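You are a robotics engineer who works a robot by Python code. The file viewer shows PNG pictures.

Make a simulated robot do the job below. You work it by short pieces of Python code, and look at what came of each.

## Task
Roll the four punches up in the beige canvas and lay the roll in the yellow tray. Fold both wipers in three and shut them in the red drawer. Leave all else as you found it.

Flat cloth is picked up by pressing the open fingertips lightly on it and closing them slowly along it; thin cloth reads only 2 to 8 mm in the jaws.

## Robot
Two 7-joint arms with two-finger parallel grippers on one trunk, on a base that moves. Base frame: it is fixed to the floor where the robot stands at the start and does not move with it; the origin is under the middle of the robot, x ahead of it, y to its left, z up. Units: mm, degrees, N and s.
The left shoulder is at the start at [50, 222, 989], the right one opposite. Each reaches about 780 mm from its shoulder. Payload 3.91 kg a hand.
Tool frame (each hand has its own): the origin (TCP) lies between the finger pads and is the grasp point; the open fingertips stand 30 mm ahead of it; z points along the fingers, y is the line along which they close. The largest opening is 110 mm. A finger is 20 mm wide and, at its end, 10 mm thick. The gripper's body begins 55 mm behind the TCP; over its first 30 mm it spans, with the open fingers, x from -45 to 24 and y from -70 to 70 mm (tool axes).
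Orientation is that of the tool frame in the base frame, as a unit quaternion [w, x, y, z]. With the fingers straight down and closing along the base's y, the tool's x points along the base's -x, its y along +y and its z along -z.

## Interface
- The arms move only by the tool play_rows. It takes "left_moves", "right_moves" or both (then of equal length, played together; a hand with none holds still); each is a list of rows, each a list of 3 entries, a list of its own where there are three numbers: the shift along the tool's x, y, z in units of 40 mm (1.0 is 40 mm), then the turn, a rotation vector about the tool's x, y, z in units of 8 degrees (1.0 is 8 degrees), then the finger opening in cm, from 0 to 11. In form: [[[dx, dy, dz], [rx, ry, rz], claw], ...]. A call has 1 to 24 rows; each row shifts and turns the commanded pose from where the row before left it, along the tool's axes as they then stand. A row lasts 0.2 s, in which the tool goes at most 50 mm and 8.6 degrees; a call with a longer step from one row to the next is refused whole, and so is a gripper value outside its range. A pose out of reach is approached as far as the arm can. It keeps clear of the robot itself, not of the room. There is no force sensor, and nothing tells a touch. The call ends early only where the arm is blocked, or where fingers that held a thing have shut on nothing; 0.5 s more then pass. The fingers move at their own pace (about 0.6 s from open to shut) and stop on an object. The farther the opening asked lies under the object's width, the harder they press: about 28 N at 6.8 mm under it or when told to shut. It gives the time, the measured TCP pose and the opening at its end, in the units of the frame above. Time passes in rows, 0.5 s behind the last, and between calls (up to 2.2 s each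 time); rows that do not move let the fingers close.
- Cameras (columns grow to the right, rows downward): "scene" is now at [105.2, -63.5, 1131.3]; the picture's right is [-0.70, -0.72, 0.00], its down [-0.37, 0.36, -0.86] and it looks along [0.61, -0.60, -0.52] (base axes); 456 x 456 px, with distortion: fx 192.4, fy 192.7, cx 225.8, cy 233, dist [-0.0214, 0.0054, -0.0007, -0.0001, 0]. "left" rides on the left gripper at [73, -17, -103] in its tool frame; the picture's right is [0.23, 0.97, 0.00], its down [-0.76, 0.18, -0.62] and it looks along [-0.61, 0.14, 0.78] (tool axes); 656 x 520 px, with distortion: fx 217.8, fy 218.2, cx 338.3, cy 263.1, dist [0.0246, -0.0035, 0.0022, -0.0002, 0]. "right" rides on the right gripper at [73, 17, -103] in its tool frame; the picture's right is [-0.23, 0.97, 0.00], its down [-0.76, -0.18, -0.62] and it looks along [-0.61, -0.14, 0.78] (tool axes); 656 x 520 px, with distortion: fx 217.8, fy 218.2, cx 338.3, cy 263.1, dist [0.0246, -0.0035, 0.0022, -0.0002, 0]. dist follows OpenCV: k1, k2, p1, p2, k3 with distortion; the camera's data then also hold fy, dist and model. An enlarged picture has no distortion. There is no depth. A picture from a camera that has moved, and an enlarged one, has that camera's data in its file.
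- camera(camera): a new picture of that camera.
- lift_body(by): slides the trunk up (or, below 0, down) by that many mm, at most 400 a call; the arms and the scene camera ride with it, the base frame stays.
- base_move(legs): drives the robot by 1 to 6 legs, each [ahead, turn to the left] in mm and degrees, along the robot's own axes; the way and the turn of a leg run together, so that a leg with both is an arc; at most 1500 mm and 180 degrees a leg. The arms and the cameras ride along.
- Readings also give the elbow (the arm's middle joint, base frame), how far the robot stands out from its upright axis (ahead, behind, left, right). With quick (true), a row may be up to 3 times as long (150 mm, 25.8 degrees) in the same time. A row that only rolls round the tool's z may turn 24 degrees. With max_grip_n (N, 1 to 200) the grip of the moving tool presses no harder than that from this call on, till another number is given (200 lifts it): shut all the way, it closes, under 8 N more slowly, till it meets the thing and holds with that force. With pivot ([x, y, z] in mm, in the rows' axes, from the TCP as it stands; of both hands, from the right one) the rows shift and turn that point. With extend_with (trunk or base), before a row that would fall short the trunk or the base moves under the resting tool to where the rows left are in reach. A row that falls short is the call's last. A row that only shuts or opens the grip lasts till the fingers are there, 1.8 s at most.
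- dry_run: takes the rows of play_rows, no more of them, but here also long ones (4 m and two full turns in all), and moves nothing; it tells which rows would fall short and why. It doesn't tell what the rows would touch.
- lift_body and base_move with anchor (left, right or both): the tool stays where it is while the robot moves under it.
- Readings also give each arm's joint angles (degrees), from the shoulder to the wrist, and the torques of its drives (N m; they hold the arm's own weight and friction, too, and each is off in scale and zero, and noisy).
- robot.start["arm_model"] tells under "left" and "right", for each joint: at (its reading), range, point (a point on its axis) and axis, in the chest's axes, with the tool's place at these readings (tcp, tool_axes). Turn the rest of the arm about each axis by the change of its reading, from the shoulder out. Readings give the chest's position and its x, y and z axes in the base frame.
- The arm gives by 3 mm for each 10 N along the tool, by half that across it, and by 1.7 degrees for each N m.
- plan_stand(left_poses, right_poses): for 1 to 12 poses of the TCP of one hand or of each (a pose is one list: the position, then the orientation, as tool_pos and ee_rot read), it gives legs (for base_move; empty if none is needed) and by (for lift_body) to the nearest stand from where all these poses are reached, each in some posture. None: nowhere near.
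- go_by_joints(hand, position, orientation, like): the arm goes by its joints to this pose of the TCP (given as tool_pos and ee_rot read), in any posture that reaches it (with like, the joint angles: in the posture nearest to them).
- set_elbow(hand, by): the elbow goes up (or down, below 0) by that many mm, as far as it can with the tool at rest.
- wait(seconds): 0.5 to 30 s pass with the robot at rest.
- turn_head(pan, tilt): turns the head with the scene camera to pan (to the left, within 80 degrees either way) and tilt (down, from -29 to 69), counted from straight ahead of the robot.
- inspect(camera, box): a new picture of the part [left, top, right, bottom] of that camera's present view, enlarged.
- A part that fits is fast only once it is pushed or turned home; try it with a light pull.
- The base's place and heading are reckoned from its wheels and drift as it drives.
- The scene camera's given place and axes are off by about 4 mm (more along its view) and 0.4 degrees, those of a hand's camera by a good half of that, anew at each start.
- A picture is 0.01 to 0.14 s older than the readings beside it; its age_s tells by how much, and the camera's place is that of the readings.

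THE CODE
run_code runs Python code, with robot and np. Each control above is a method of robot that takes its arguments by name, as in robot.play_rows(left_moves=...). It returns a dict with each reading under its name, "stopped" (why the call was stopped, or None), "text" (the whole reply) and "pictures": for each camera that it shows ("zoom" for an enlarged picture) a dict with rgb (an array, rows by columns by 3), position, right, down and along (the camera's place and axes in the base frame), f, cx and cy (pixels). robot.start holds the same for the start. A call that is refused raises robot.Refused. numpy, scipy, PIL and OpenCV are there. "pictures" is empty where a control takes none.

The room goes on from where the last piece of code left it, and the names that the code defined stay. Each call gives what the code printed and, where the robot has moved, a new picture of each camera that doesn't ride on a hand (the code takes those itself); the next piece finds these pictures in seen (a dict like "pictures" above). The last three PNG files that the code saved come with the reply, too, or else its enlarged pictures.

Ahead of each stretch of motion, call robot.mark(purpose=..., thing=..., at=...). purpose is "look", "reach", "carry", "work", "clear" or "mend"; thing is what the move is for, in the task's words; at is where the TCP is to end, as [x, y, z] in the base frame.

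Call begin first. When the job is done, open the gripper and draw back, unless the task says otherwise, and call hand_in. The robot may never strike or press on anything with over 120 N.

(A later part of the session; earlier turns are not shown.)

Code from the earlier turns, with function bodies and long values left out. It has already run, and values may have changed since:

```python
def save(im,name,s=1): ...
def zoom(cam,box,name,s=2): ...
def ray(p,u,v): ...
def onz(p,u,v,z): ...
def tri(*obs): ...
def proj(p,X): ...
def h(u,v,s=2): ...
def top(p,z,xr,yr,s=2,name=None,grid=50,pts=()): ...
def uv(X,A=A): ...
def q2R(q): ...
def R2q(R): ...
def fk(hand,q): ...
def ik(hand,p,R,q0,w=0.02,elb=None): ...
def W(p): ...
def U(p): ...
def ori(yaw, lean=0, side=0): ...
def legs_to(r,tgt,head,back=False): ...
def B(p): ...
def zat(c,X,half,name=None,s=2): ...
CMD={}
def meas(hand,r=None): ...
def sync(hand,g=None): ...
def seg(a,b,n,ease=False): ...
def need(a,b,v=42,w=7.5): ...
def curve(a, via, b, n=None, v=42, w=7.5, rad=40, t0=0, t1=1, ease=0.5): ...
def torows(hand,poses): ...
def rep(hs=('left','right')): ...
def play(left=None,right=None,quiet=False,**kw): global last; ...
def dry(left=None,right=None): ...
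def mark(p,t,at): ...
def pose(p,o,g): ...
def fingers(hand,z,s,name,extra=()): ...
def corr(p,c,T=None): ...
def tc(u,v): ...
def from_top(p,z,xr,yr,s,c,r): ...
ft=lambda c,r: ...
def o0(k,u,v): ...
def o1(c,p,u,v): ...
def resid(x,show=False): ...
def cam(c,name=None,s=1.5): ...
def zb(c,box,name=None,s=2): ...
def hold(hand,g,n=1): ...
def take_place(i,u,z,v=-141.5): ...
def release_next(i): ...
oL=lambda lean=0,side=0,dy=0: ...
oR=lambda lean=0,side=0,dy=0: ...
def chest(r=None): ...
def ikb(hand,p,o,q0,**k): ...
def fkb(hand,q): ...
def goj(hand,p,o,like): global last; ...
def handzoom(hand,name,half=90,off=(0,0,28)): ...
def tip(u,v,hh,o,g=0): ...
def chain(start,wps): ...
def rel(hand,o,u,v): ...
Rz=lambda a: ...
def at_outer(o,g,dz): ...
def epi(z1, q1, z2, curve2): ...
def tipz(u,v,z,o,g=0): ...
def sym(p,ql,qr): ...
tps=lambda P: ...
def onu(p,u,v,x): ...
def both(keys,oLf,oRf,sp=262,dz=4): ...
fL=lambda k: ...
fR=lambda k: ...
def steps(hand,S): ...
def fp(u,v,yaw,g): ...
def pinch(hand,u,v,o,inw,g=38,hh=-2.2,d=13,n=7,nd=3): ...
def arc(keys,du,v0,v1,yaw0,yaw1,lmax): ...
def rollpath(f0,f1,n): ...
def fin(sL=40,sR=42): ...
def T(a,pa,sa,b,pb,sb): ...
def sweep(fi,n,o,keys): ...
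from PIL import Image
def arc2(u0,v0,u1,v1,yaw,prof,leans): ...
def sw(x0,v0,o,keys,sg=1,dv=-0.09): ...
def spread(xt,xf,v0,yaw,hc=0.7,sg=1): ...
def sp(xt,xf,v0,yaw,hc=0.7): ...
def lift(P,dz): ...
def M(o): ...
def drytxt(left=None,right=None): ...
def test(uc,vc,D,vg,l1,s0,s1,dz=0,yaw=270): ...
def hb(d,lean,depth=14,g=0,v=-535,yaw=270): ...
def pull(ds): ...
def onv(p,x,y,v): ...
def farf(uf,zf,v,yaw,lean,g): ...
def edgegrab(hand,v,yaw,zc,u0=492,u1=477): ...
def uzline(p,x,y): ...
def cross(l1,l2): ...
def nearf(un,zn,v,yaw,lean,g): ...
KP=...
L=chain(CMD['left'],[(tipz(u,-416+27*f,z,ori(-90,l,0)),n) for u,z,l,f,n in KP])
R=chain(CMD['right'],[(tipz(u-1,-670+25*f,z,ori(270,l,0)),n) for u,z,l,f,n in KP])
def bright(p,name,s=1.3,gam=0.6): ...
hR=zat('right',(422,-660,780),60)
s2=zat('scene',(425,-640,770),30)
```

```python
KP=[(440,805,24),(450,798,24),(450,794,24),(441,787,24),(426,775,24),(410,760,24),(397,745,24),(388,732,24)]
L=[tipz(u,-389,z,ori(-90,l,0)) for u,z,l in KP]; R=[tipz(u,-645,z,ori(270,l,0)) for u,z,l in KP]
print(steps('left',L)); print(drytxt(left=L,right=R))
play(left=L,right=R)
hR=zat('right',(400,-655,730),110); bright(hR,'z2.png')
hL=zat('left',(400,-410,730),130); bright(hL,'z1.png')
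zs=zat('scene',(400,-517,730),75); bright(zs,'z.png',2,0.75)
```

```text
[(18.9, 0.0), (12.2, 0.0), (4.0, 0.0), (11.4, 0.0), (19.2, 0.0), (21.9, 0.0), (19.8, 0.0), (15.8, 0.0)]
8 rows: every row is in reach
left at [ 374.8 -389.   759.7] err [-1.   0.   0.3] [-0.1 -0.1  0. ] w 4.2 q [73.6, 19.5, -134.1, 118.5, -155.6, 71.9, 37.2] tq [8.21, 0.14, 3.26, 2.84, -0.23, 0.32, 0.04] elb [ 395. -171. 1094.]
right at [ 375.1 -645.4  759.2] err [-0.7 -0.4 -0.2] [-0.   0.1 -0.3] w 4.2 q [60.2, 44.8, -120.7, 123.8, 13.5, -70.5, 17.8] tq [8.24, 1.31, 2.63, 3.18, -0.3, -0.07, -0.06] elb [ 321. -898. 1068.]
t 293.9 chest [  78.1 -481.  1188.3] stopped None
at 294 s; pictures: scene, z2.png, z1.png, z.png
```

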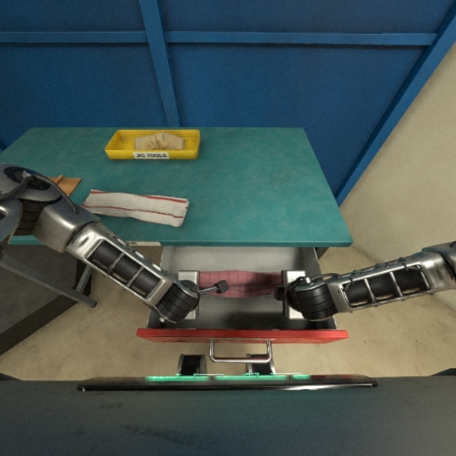

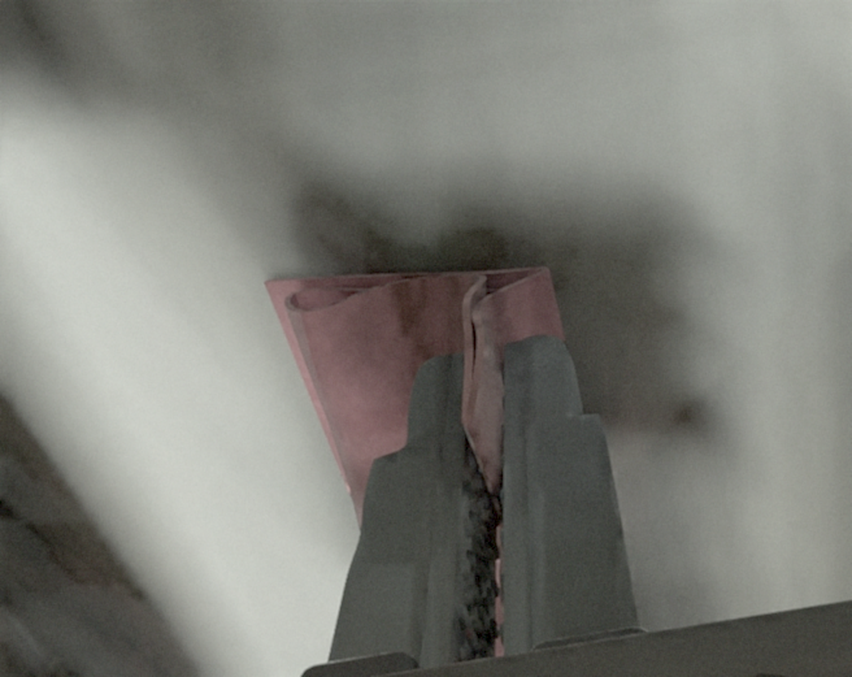

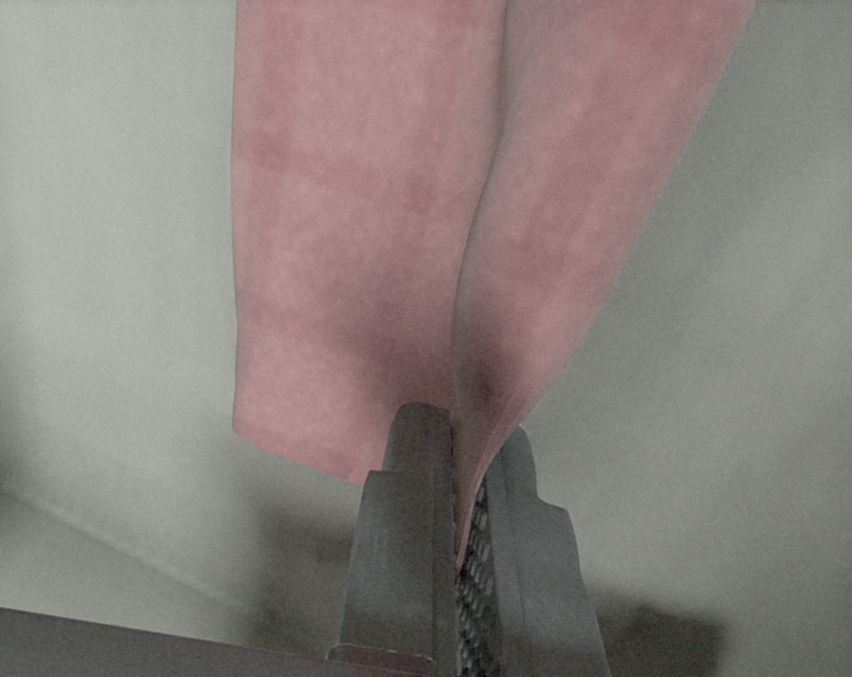

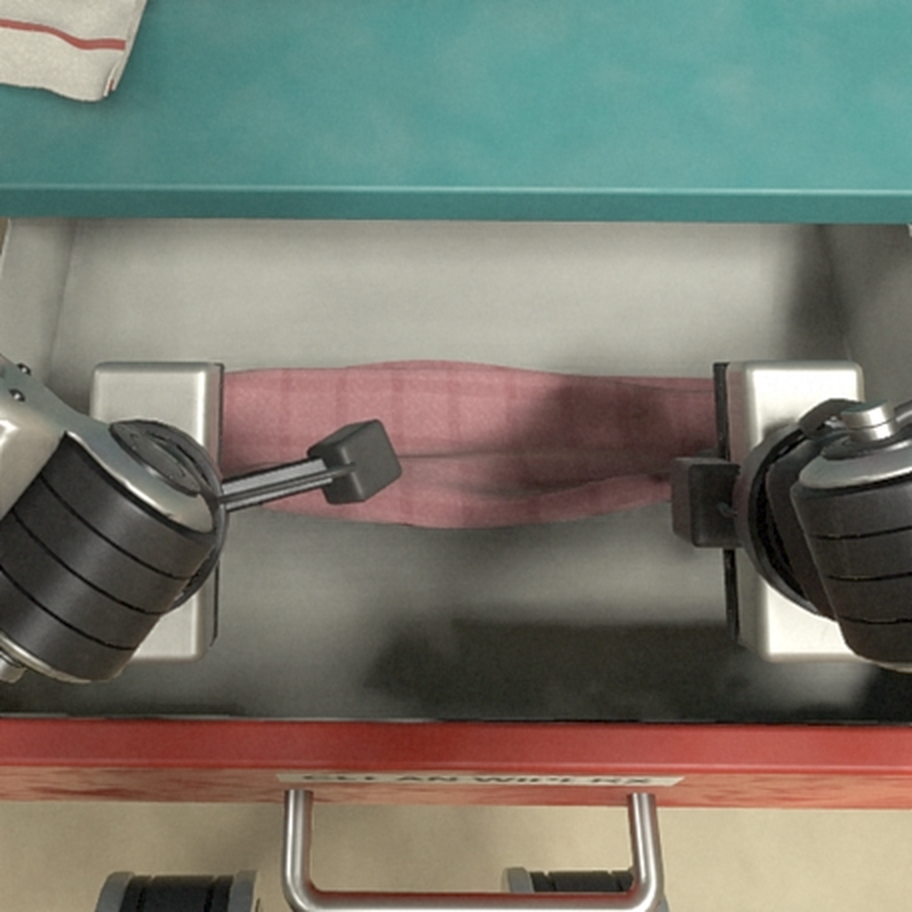

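```python
import inspect as _i
rep()
```

```text
left at [ 374.8 -389.   759.7] err [-1.   0.   0.3] [-0.1 -0.1  0. ] w 4.2 q [73.6, 19.5, -134.1, 118.5, -155.6, 71.9, 37.2] tq [8.21, 0.14, 3.26, 2.84, -0.23, 0.32, 0.04] elb [ 395. -171. 1094.]
right at [ 375.1 -645.4  759.2] err [-0.7 -0.4 -0.2] [-0.   0.1 -0.3] w 4.2 q [60.2, 44.8, -120.7, 123.8, 13.5, -70.5, 17.8] tq [8.24, 1.31, 2.63, 3.18, -0.3, -0.07, -0.06] elb [ 321. -898. 1068.]
t 293.9 chest [  78.1 -481.  1188.3] stopped None
at 294 s; pictures: none, as the robot has not moved
```

```python
pl=cam('left');pr=cam('right');ps=cam('scene')
bright(pl,'a.png',1.5);bright(pr,'b.png',1.5)
z=zat('scene',(400,-517,730),95,'c.png',1.6)
```

```text
at 294 s; pictures: a.png, b.png, c.png
```

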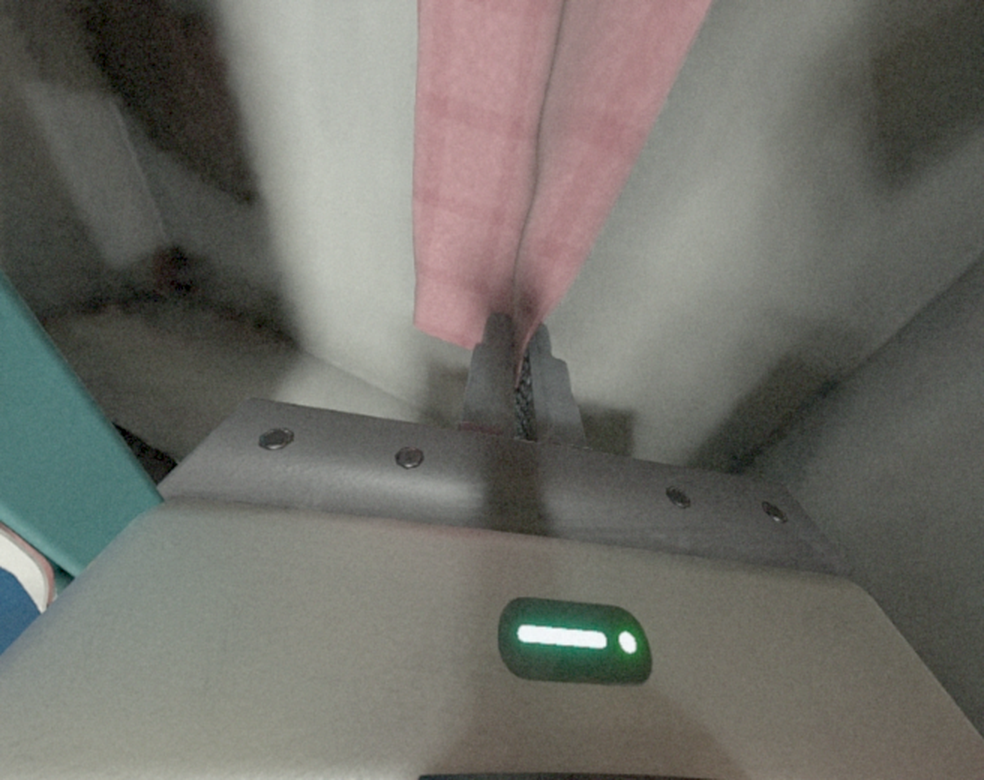

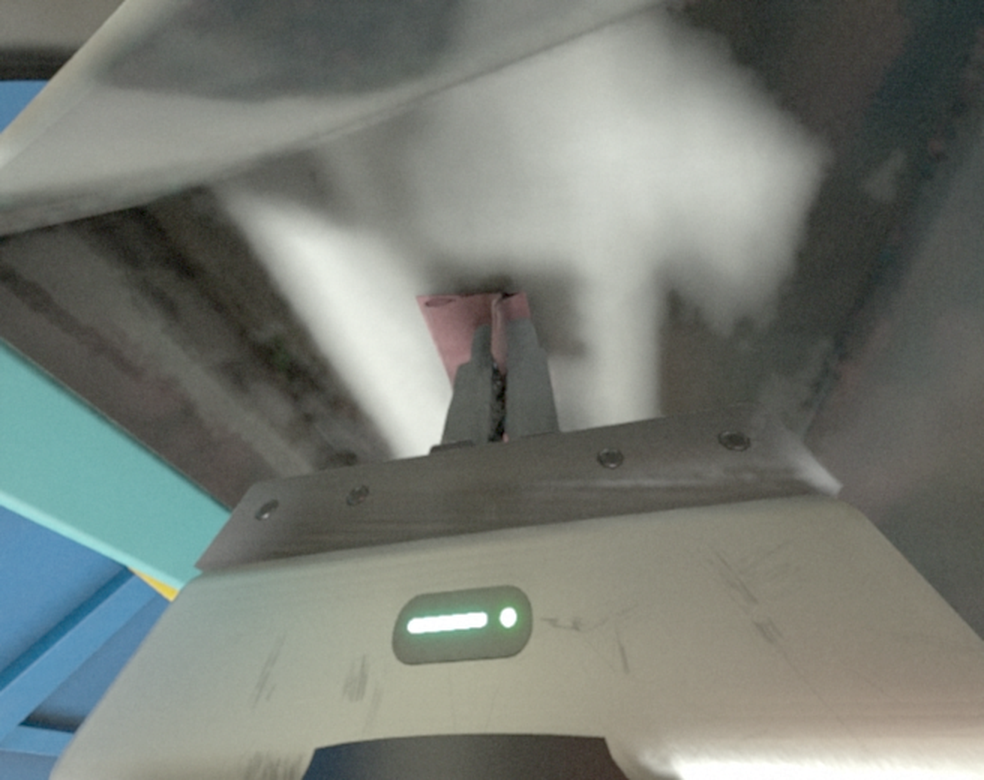

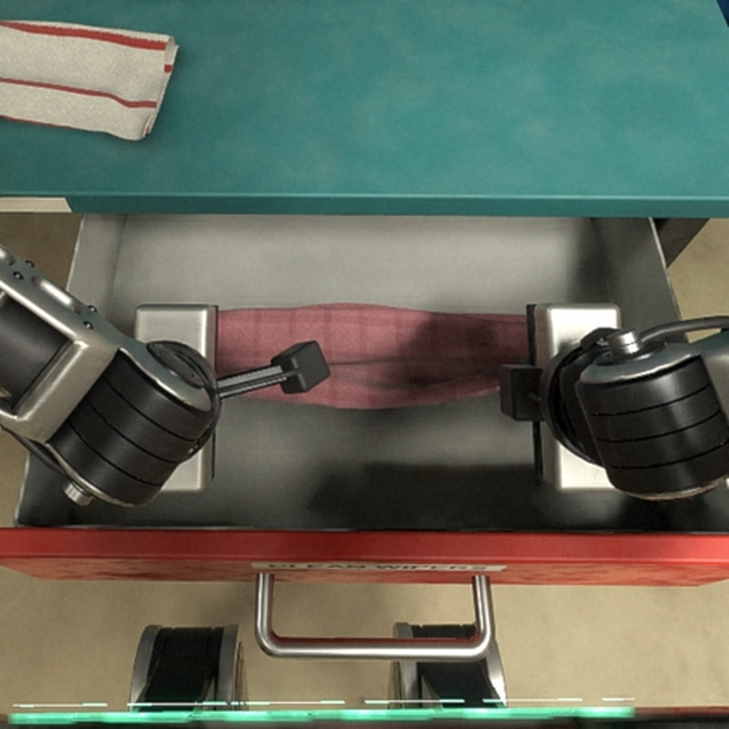

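```python
top(z,721,(270,520),(-740,-300),2,'a.png')
zr=handzoom('right','b.png',70); zl=handzoom('left','c.png',80)
```

```text
at 294 s; pictures: a.png, b.png, c.png
```

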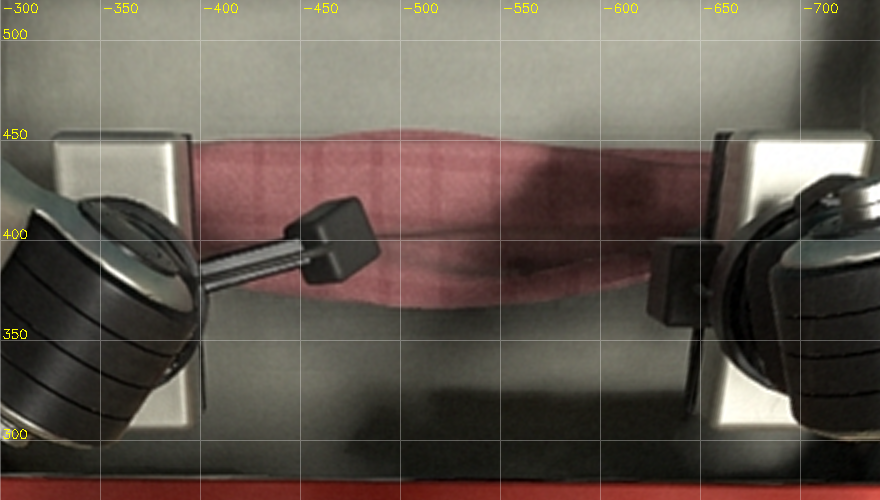

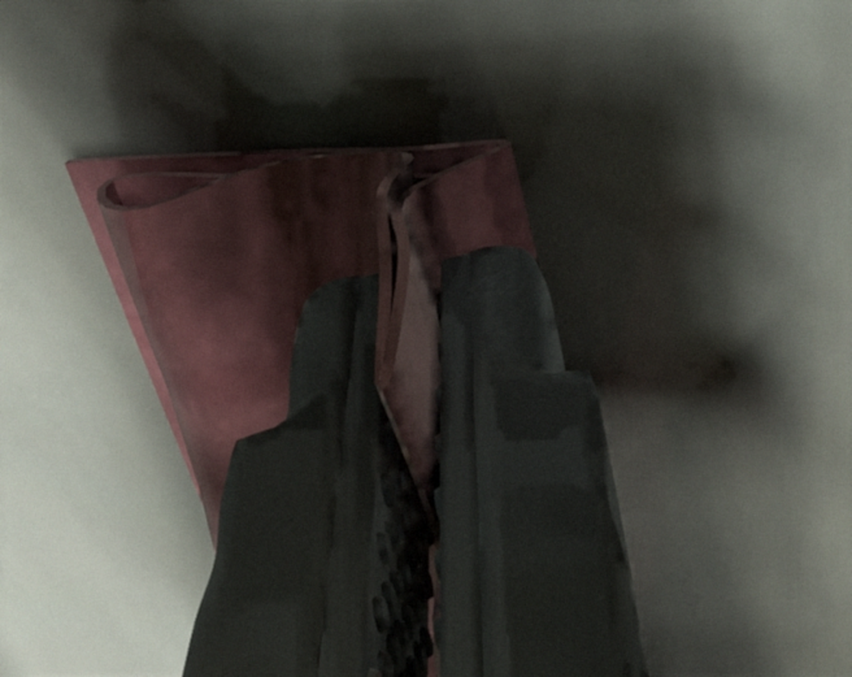

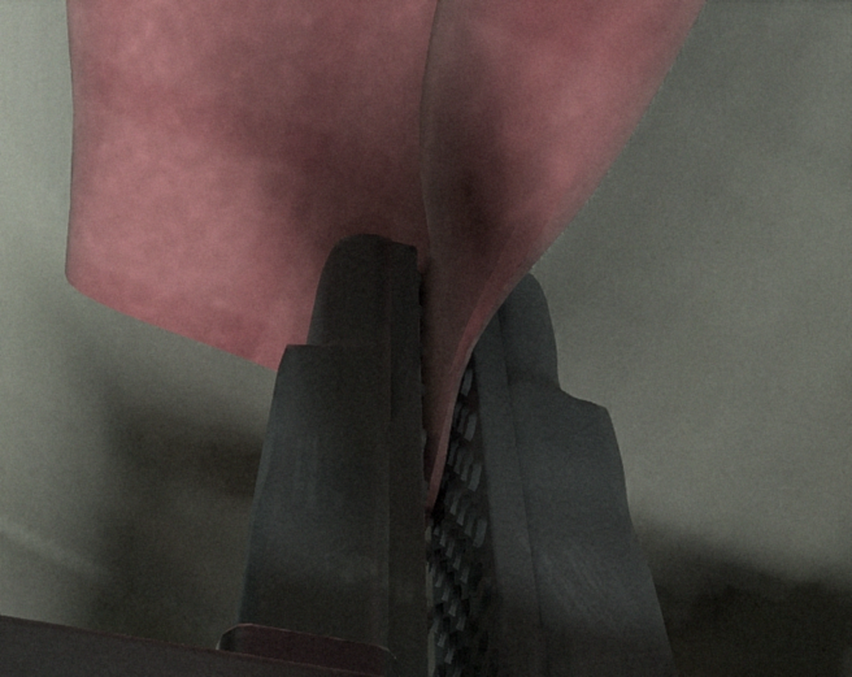

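```python
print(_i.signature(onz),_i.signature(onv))
for px in [(70,160),(100,190),(280,157),(405,160),(510,143),(405,190),(380,385)]:
    print(px, onz(zr,(px[0]/1.3,px[1]/1.3),719).round(1), onv(zr,(px[0]/1.3,px[1]/1.3),-672).round(1))
for px in [(70,280),(275,370),(70,5),(700,5),(435,5)]:
    print(px, onz(zl,(px[0]/1.3,px[1]/1.3),721).round(1))
```

```text
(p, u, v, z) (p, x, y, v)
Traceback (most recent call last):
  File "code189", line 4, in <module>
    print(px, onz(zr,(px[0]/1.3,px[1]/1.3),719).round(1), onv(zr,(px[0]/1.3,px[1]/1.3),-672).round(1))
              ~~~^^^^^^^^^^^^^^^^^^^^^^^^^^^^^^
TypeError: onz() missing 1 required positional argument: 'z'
at 294 s; pictures: none, as the robot has not moved
```

```python
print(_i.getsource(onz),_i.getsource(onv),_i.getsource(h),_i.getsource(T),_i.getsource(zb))
for px in [(70,160),(100,190),(280,157),(405,160),(510,143),(405,190),(380,385)]:
    print(px, onz(zr,px[0]/1.3,px[1]/1.3,719).round(1), np.round(onv(zr,px[0]/1.3,px[1]/1.3,-672),1))
for px in [(70,280),(275,370),(70,5),(700,5),(435,5)]:
    print(px, onz(zl,px[0]/1.3,px[1]/1.3,721).round(1))
```

```text
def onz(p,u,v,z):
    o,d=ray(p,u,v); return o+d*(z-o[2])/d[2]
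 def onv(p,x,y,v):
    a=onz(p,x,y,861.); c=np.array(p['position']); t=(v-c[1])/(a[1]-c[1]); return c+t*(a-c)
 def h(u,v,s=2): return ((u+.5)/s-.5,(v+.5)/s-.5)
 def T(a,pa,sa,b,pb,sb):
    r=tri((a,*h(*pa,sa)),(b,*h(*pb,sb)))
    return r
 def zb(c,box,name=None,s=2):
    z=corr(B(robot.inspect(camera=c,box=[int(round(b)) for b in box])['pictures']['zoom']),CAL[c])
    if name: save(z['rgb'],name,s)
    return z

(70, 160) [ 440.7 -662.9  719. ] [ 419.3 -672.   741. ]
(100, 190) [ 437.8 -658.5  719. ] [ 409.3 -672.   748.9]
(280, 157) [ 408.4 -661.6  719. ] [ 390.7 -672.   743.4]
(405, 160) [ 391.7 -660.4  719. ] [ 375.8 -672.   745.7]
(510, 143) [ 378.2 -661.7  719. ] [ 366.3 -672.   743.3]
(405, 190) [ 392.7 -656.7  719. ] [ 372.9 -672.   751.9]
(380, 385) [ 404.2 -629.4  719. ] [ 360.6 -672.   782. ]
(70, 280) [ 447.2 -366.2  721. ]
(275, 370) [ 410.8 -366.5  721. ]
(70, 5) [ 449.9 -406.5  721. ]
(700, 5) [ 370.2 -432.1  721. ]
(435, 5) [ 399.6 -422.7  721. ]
at 294 s; pictures: none, as the robot has not moved
```

```python
L1=tipz(373,-389,731,ori(-90,17,0),0);R1=tipz(370,-645,731,ori(270,17,0),0)
SL=chain(CMD['left'],[(L1,3)]);SR=chain(CMD['right'],[(R1,3)])
print(drytxt(left=SL,right=SR))
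mark('carry','pink wiper',R1[0])
play(left=SL,right=SR)
zr=handzoom('right','b.png',70); zl=handzoom('left','c.png',80)
z=zat('scene',(400,-517,730),95); top(z,721,(270,520),(-740,-300),2,'a.png')
```

```text
3 rows: every row is in reach
left at [ 363.1 -388.6  760.1] err [-1.1  0.4  0.4] [-0.1 -0.4  0.1] w 4.2 q [73.1, 22.0, -130.9, 118.8, -148.5, 68.6, 31.1] tq [7.88, 0.27, 3.91, 2.94, -0.19, 0.31, 0.02] elb [ 391. -159. 1095.]
right at [ 360.7 -645.5  760.4] err [-0.5 -0.5  0.7] [-0.  -0.2 -0.3] w 4.2 q [62.9, 44.9, -121.3, 124.6, 22.5, -68.4, 15.1] tq [7.89, 0.82, 2.96, 3.13, -0.15, -0.04, -0.07] elb [ 326. -899. 1078.]
t 295.1 chest [  78.1 -480.9 1188.7] stopped None
at 295 s; pictures: scene, b.png, c.png, a.png
```

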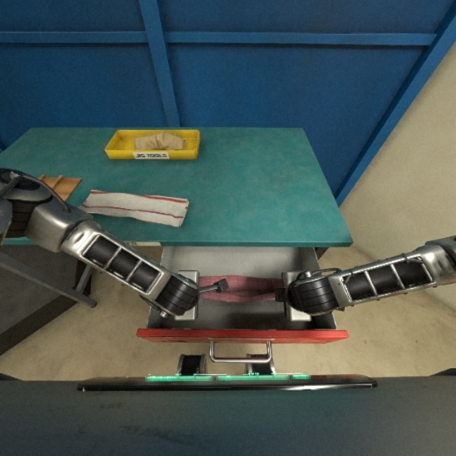

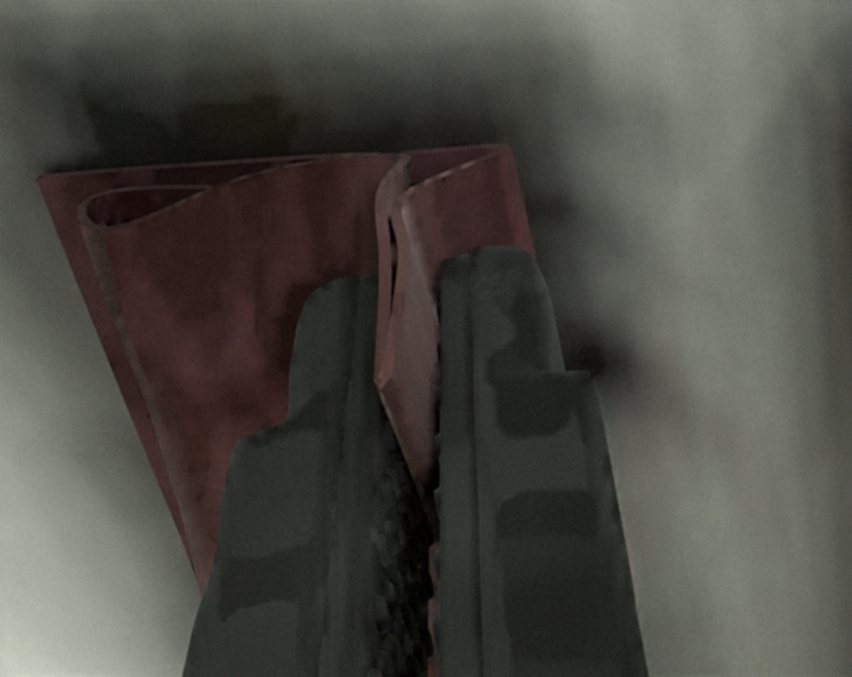

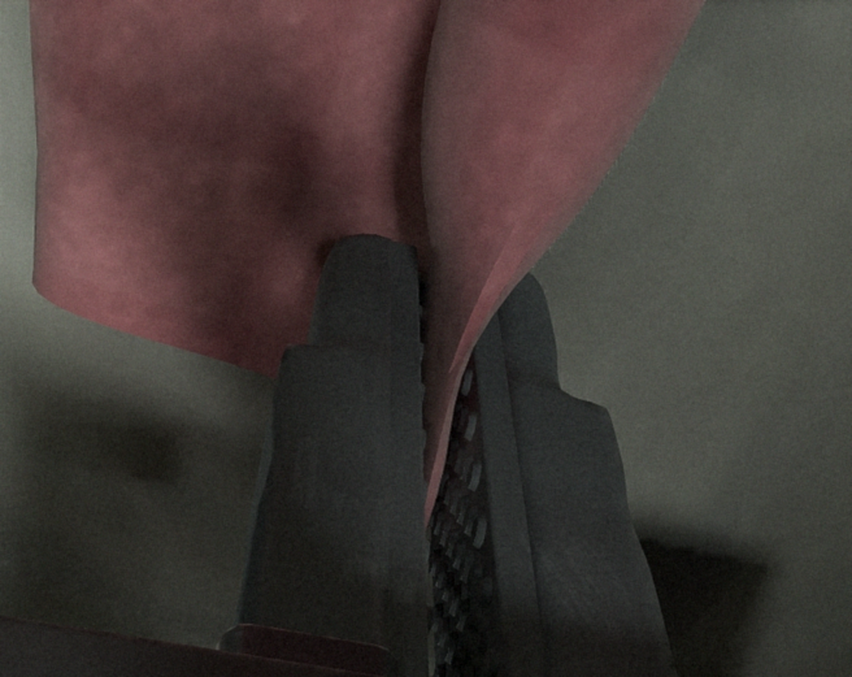

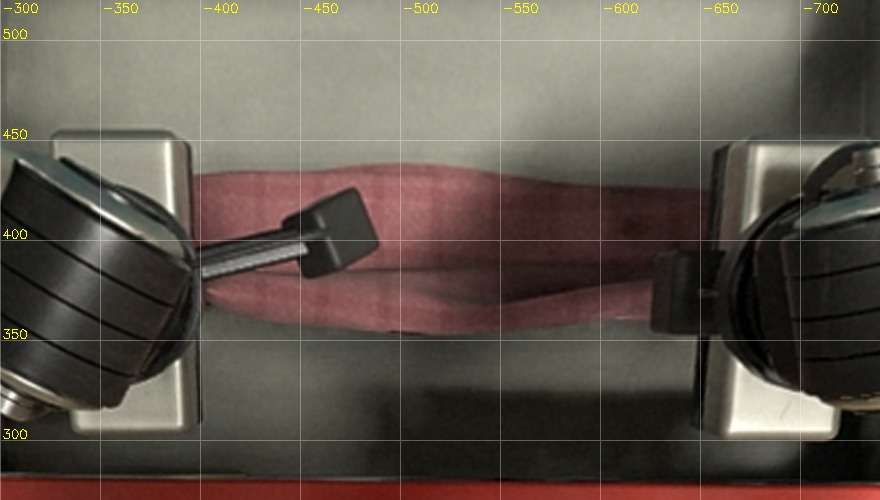

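```python
L2=tipz(340,-389,730,ori(-90,4,0),50);R2=tipz(340,-645,730,ori(270,4,0),46)
SL=chain(CMD['left'],[(L2,4)]);SR=chain(CMD['right'],[(R2,4)])
print(drytxt(left=SL,right=SR))
mark('work','pink wiper',R2[0])
play(left=SL,right=SR)
zr=handzoom('right','b.png',90); zl=handzoom('left','c.png',100)
z=zat('scene',(400,-517,730),95); top(z,721,(270,520),(-740,-300),2,'a.png')
```

```text
4 rows: every row is in reach
left at [ 337.2 -387.9  760.7] err [-0.7  1.1  0.8] [-0.2 -0.1 -0. ] w 50.5 q [74.9, 23.3, -129.2, 118.2, -132.7, 61.7, 22.1] tq [7.56, -0.4, 4.22, 2.31, 0.08, 0.07, 0.03] elb [ 391. -152. 1103.]
right at [ 337.4 -645.3  759.7] err [-0.5 -0.3 -0.2] [-0.2 -0.1 -0.2] w 46.1 q [65.5, 44.8, -120.4, 123.3, 40.3, -64.9, 7.0] tq [7.8, 1.67, 3.27, 3.61, -0.05, -0.07, 0.02] elb [ 331. -898. 1087.]
t 296.3 chest [  78.1 -480.9 1188.6] stopped None
at 296 s; pictures: scene, b.png, c.png, a.png
```

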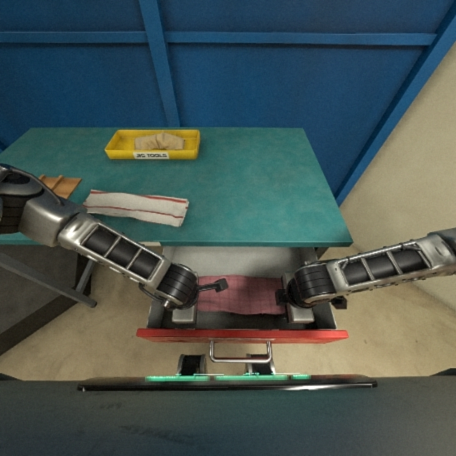

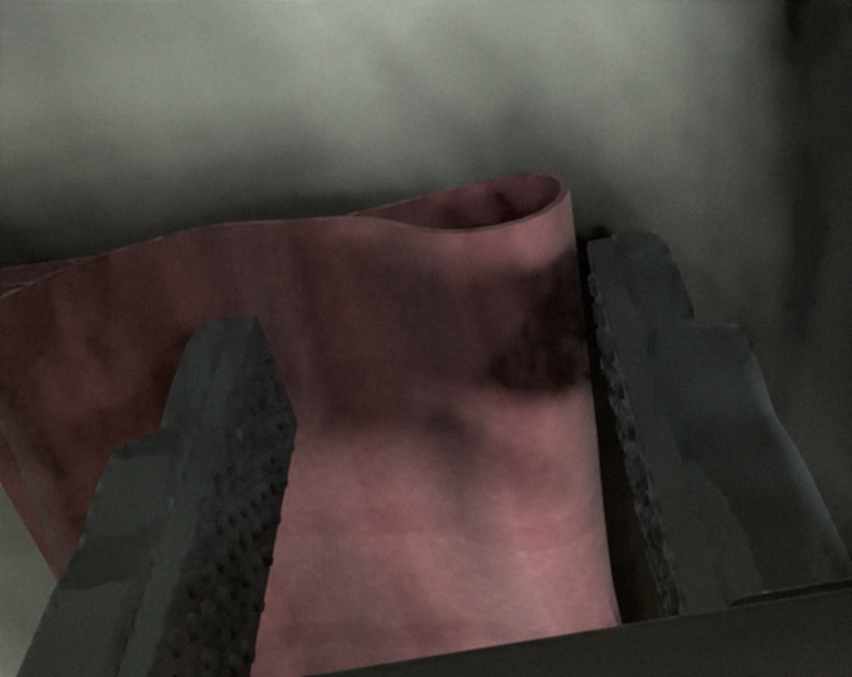

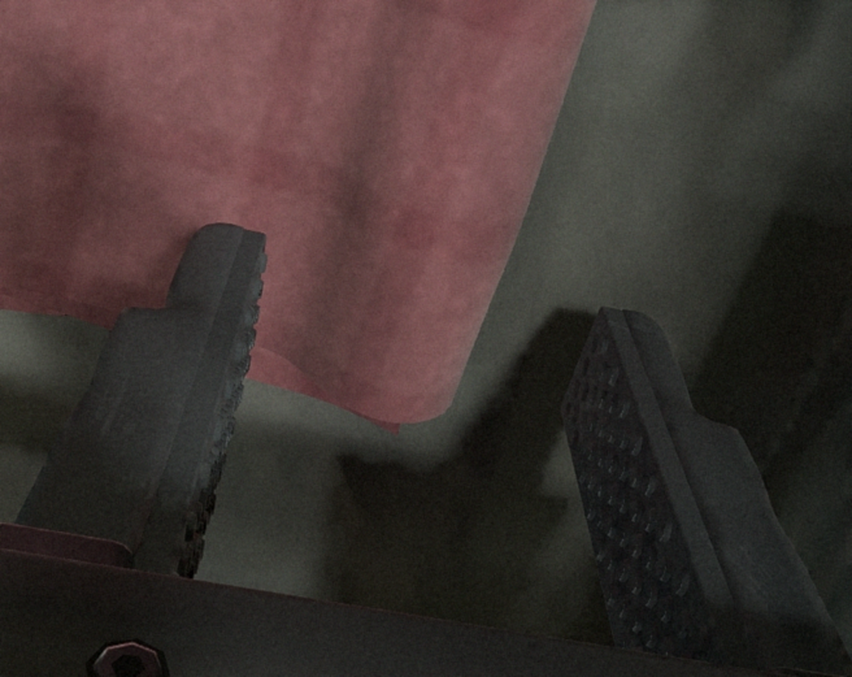

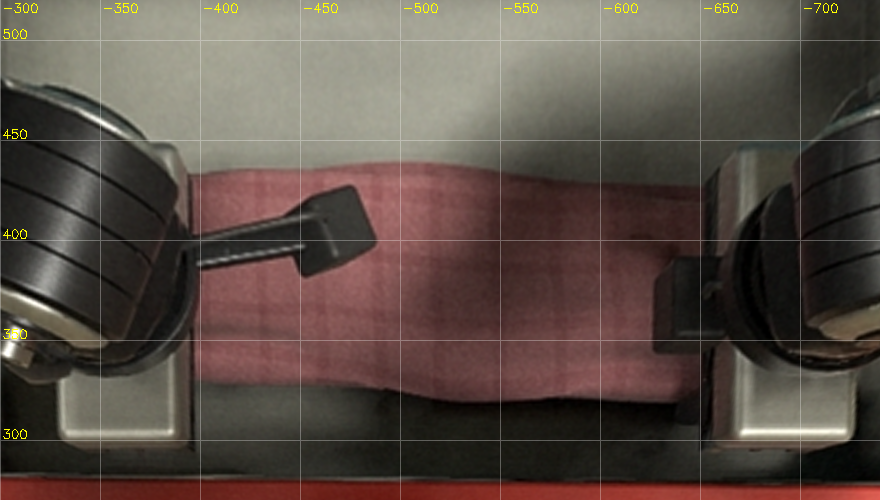

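```python
zs=zat('scene',(595,-200,863),70,'b.png',1.6)
top(zs,863,(450,700),(-420,20),2.2,'a.png',grid=25)
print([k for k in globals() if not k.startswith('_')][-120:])
```

```text
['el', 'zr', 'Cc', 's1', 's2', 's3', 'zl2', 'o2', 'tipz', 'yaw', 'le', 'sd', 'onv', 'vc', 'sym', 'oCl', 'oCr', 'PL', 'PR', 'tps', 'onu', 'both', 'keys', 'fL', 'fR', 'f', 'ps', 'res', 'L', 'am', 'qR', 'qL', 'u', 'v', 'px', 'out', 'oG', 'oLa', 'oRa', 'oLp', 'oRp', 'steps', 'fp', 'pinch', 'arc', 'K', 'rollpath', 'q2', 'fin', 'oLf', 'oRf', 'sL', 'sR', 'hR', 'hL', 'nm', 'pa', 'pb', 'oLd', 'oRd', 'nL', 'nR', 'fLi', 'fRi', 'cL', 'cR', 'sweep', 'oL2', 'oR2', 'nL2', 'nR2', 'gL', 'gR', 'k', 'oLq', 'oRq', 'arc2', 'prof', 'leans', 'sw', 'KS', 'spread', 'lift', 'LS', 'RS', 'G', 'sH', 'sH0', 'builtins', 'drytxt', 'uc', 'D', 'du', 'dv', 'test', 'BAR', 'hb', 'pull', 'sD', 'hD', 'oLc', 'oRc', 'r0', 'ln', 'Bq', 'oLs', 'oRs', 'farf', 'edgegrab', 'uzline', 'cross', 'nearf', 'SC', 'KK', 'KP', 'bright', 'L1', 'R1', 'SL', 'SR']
at 296 s; pictures: b.png, a.png
```

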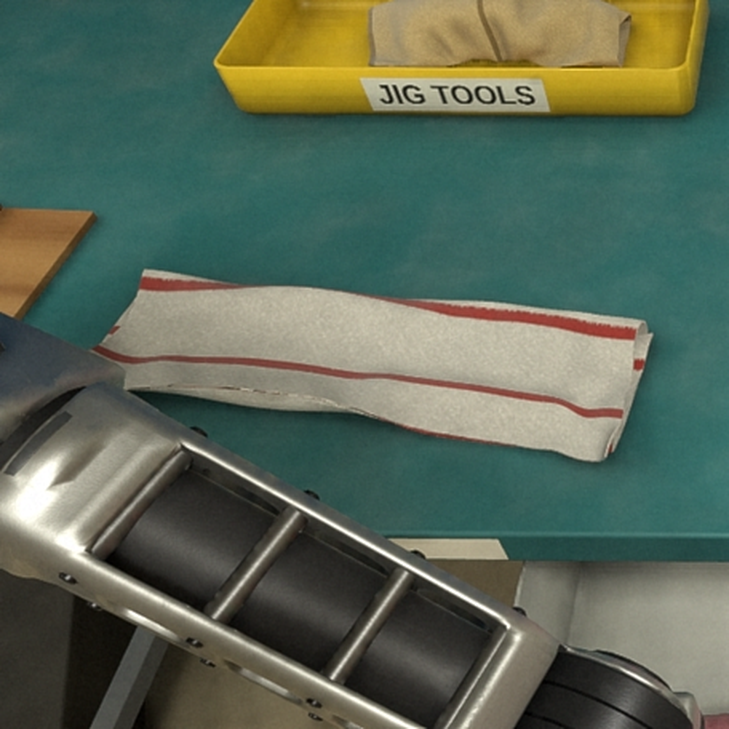

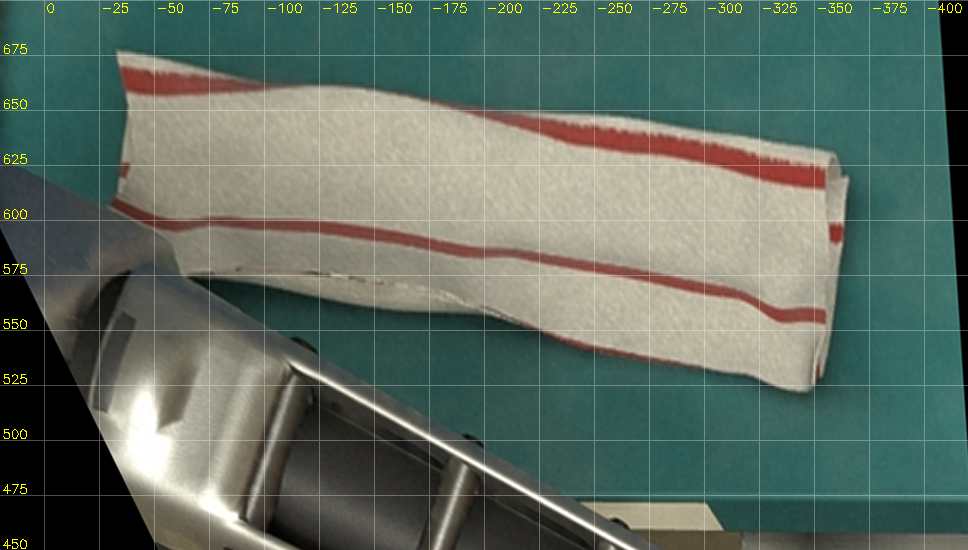

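```python
def farp(u,v,z,yaw,lean,g):
    # pose by far fingertip (inner face) at (u,v,z), any yaw near -90/270
    o=ori(yaw,lean,0); y=o.apply([0,1,0]); y=y*np.sign(y[0])
    t=np.array([u,v,z])-y*g/2
    return tipz(*t,o,g)
HL=farp(602.6,-64.6,880,-99.4,-1,60);HR=farp(556.6,-322.6,880,260.6,-1,60)
SL=curve(CMD['left'],[[345,-389,935],[520,-170,945]],HL,n=18,rad=70,t0=0.25,t1=0.9)
SR=curve(CMD['right'],[[345,-645,935],[480,-420,945]],HR,n=18,rad=70,t0=0.25,t1=0.9)
print(steps('left',SL));print(steps('right',SR))
print(drytxt(left=SL,right=SR))
EL=[HL,farp(478,-65,862,-90,-1,60),farp(476,-65,869,-90,25,60),farp(476,-65,869,-90,50,60),farp(472,-65,865,-90,50,4),farp(450,-65,940,-90,35,4),farp(440,-385,940,-90,24,4)]
ER=[HR,farp(478,-327,862,270,-1,60),farp(476,-327,869,270,25,60),farp(476,-327,869,270,50,60),farp(472,-327,865,270,50,4),farp(450,-327,940,270,35,4),farp(440,-647,940,270,24,4)]
print(drytxt(left=SL[2::3]+EL,right=SR[2::3]+ER))
for P in SL: print(tps(P).round(),end=' ')
```

```text
[(17.9, 0.0), (22.5, 0.0), (26.5, 0.0), (30.0, 0.0), (32.8, 0.0), (34.6, 0.8), (36.3, 1.1), (37.9, 1.1), (38.6, 1.1), (38.6, 1.1), (38.0, 1.1), (36.8, 1.1), (35.1, 1.0), (32.8, 1.0), (30.0, 0.9), (26.5, 0.3), (22.5, 0.0), (17.9, 0.0)]
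[(17.1, 0.0), (21.4, 0.0), (25.2, 0.0), (28.5, 0.0), (31.2, 0.0), (33.1, 0.8), (34.5, 1.1), (36.0, 1.1), (36.7, 1.1), (36.7, 1.1), (36.1, 1.1), (35.0, 1.1), (33.4, 1.0), (31.2, 1.0), (28.5, 0.9), (25.2, 0.3), (21.4, 0.0), (17.1, 0.0)]
18 rows: every row is in reach
13 rows: left hand would fall short: row 10, 11, 13 (row 10: joint 3, 5 at its end (1 is at the shoulder); short by 5.0 mm and 5.0 degrees; another posture of the arm reaches the last pose; with extend_with the robot looks for a place from which the rows are in reach)
[ 341. -389.  748.] [ 342. -389.  770.] [ 343. -389.  797.] [ 344. -389.  827.] [ 347. -387.  859.] [ 358. -374.  890.] [ 379. -349.  905.] [ 402. -319.  908.] [ 426. -289.  910.] [ 450. -259.  911.] [ 473. -229.  912.] [ 495. -200.  913.] [ 515. -171.  910.] [ 531. -144.  905.] [ 545. -118.  899.] [556. -95. 891.] [565. -75. 885.] [573. -60. 881.]
at 296 s; pictures: scene
```

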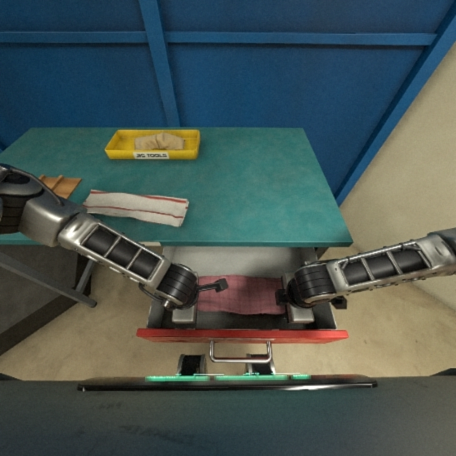

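```python
for v in (-65,-130,-200,-280):
  for le in (36,44,50):
    E=[HL,farp(540,(v-65)/2,862,-95,-1,60),farp(478,v,862,-90,-1,60),farp(476,v,869,-90,le/3,60),farp(476,v,869,-90,2*le/3,60),farp(476,v,869,-90,le,60),farp(472,v,865,-90,le,4),farp(460,v,905,-90,(le+24)/2,4),farp(450,v,940,-90,24,4),farp(445,(v-385)/2,940,-90,24,4),farp(440,-385,940,-90,24,4),farp(440,-385,805,-90,24,4),farp(390,-385,735,-90,24,4)]
    print(v,le,drytxt(left=SL[2::3]+E)[:170])
```

```text
-65 36 19 rows: every row is in reach
-65 44 19 rows: every row is in reach
-65 50 19 rows: left hand would fall short: row 12, 13 (row 12: joint 3, 5 at its end (1 is at the shoulder); short by 4.0 mm and 5.0 degrees; another posture of the arm reaches
-130 36 19 rows: every row is in reach
-130 44 19 rows: every row is in reach
-130 50 19 rows: left hand would fall short: row 12, 13 (row 12: joint 3, 5 at its end (1 is at the shoulder); short by 9.0 mm and 11.0 degrees; another posture of the arm reache
-200 36 19 rows: every row is in reach
-200 44 19 rows: left hand would fall short: row 12, 13 (row 12: joint 5 at its end (1 is at the shoulder); short by 6.0 mm and 7.0 degrees; another posture of the arm reaches th
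-200 50 19 rows: left hand would fall short: row 12, 13 (row 12: joint 5 at its end (1 is at the shoulder); short by 10.0 mm and 13.0 degrees; another posture of the arm reaches 
-280 36 19 rows: every row is in reach
-280 44 19 rows: left hand would fall short: row 12, 13 (row 12: joint 5 at its end (1 is at the shoulder); short by 6.0 mm and 8.0 degrees; another posture of the arm reaches th
-280 50 19 rows: left hand would fall short: row 12, 13, 14 (row 12: joint 5 at its end (1 is at the shoulder); short by 11.0 mm and 13.0 degrees; another posture of the arm reac
at 296 s; pictures: scene
```

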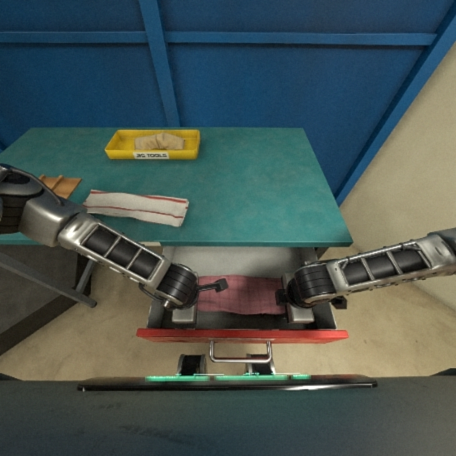

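```python
mark('reach','striped wiper',HR[0])
play(left=SL,right=SR)
pl=cam('left');pr=cam('right')
zl=handzoom('left','b.png',130); zr=handzoom('right','c.png',130)
z=zat('scene',(400,-517,730),95,'a.png',1.5)
```

```text
left at [572.4 -59.1 911.4] err [-1.1  0.6  0.9] [ 0.1 -0.1 -0.1] w 59.5 q [96.0, 55.8, -118.0, 71.4, -78.8, 70.3, -87.2] tq [10.18, -0.8, 4.92, -0.81, -0.01, 0.0, 0.03] elb [ 306.  -21. 1199.]
right at [ 526.8 -318.3  911. ] err [-0.7 -0.6  0.5] [-0.1 -0.1 -0.1] w 59.2 q [80.5, -22.6, -96.0, 41.3, 86.8, -82.3, -15.5] tq [14.63, -1.8, 3.23, 0.66, -0.04, 0.13, 0.04] elb [ 392. -568. 1143.]
t 300.4 chest [  78.1 -481.1 1189.2] stopped None
at 300 s; pictures: scene, b.png, c.png, a.png
```

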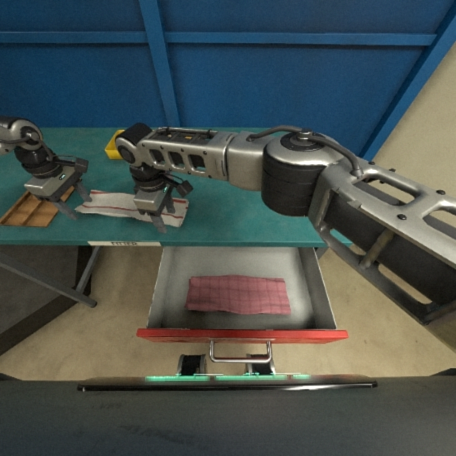

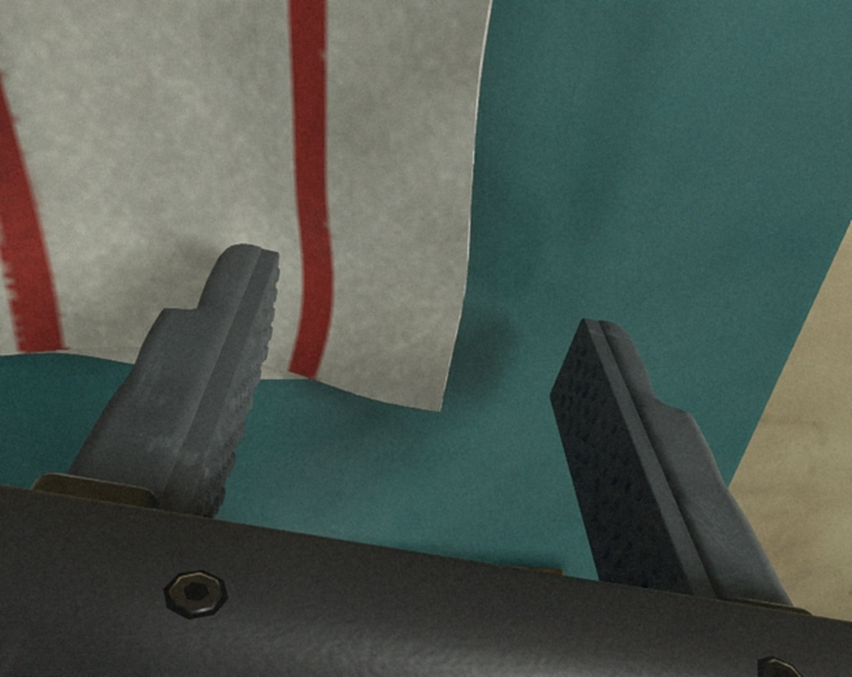

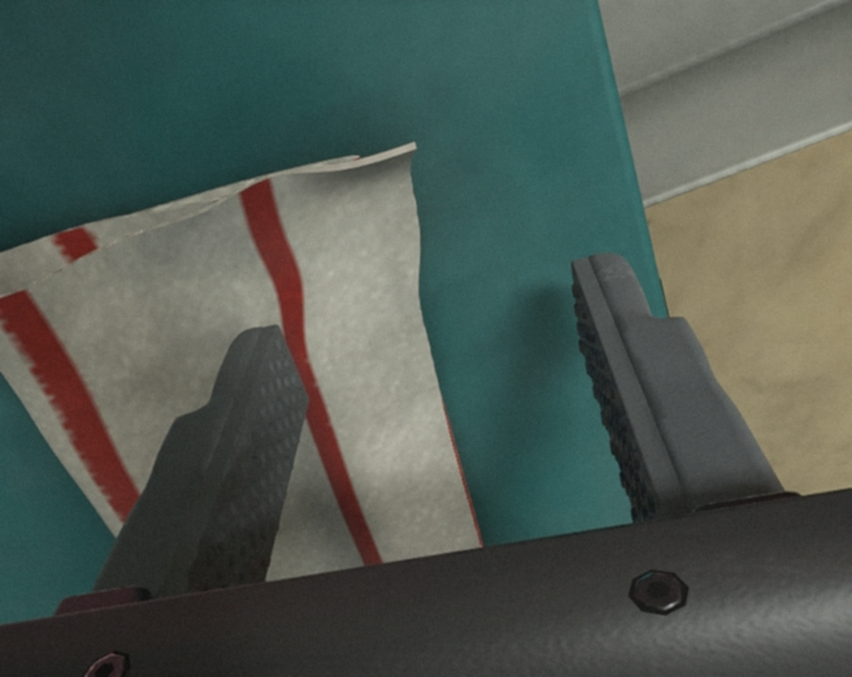

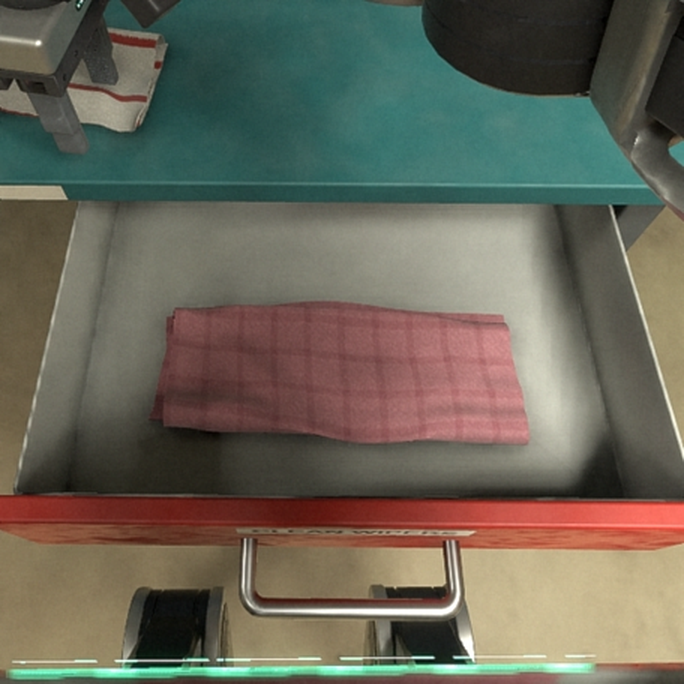

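```python
top(pl,863,(450,700),(-260,20),3,'a.png',grid=25,pts=[(602.6,-64.6)])
top(pr,863,(450,700),(-460,-200),3,'b.png',grid=25,pts=[(556.6,-322.6)])
for px in [(850,225),(730,485)]: print(onz(zl,*h(*px,1.3),860).round(1))
for px in [(598,0),(665,310)]: print(onz(zr,*h(*px,1.3),859).round(1))
for px in [(441,410),(470,200),(490,5)]: print('L nose',onz(zl,*h(*px,1.3),865).round(1))
for px in [(414,148),(422,300),(482,540)]: print('R nose',onz(zr,*h(*px,1.3),865).round(1))
```

```text
[480.7 -78.4 860. ]
[481.2  -3.6 860. ]
[ 474.6 -358.4  859. ]
[ 475.9 -290.4  859. ]
L nose [565.4 -28.5 865. ]
L nose [564.2 -80.7 865. ]
L nose [ 564.6 -114.5  865. ]
R nose [ 515.8 -349.1  865. ]
R nose [ 527.3 -318.2  865. ]
R nose [ 541.2 -241.   865. ]
at 300 s; pictures: a.png, b.png
```

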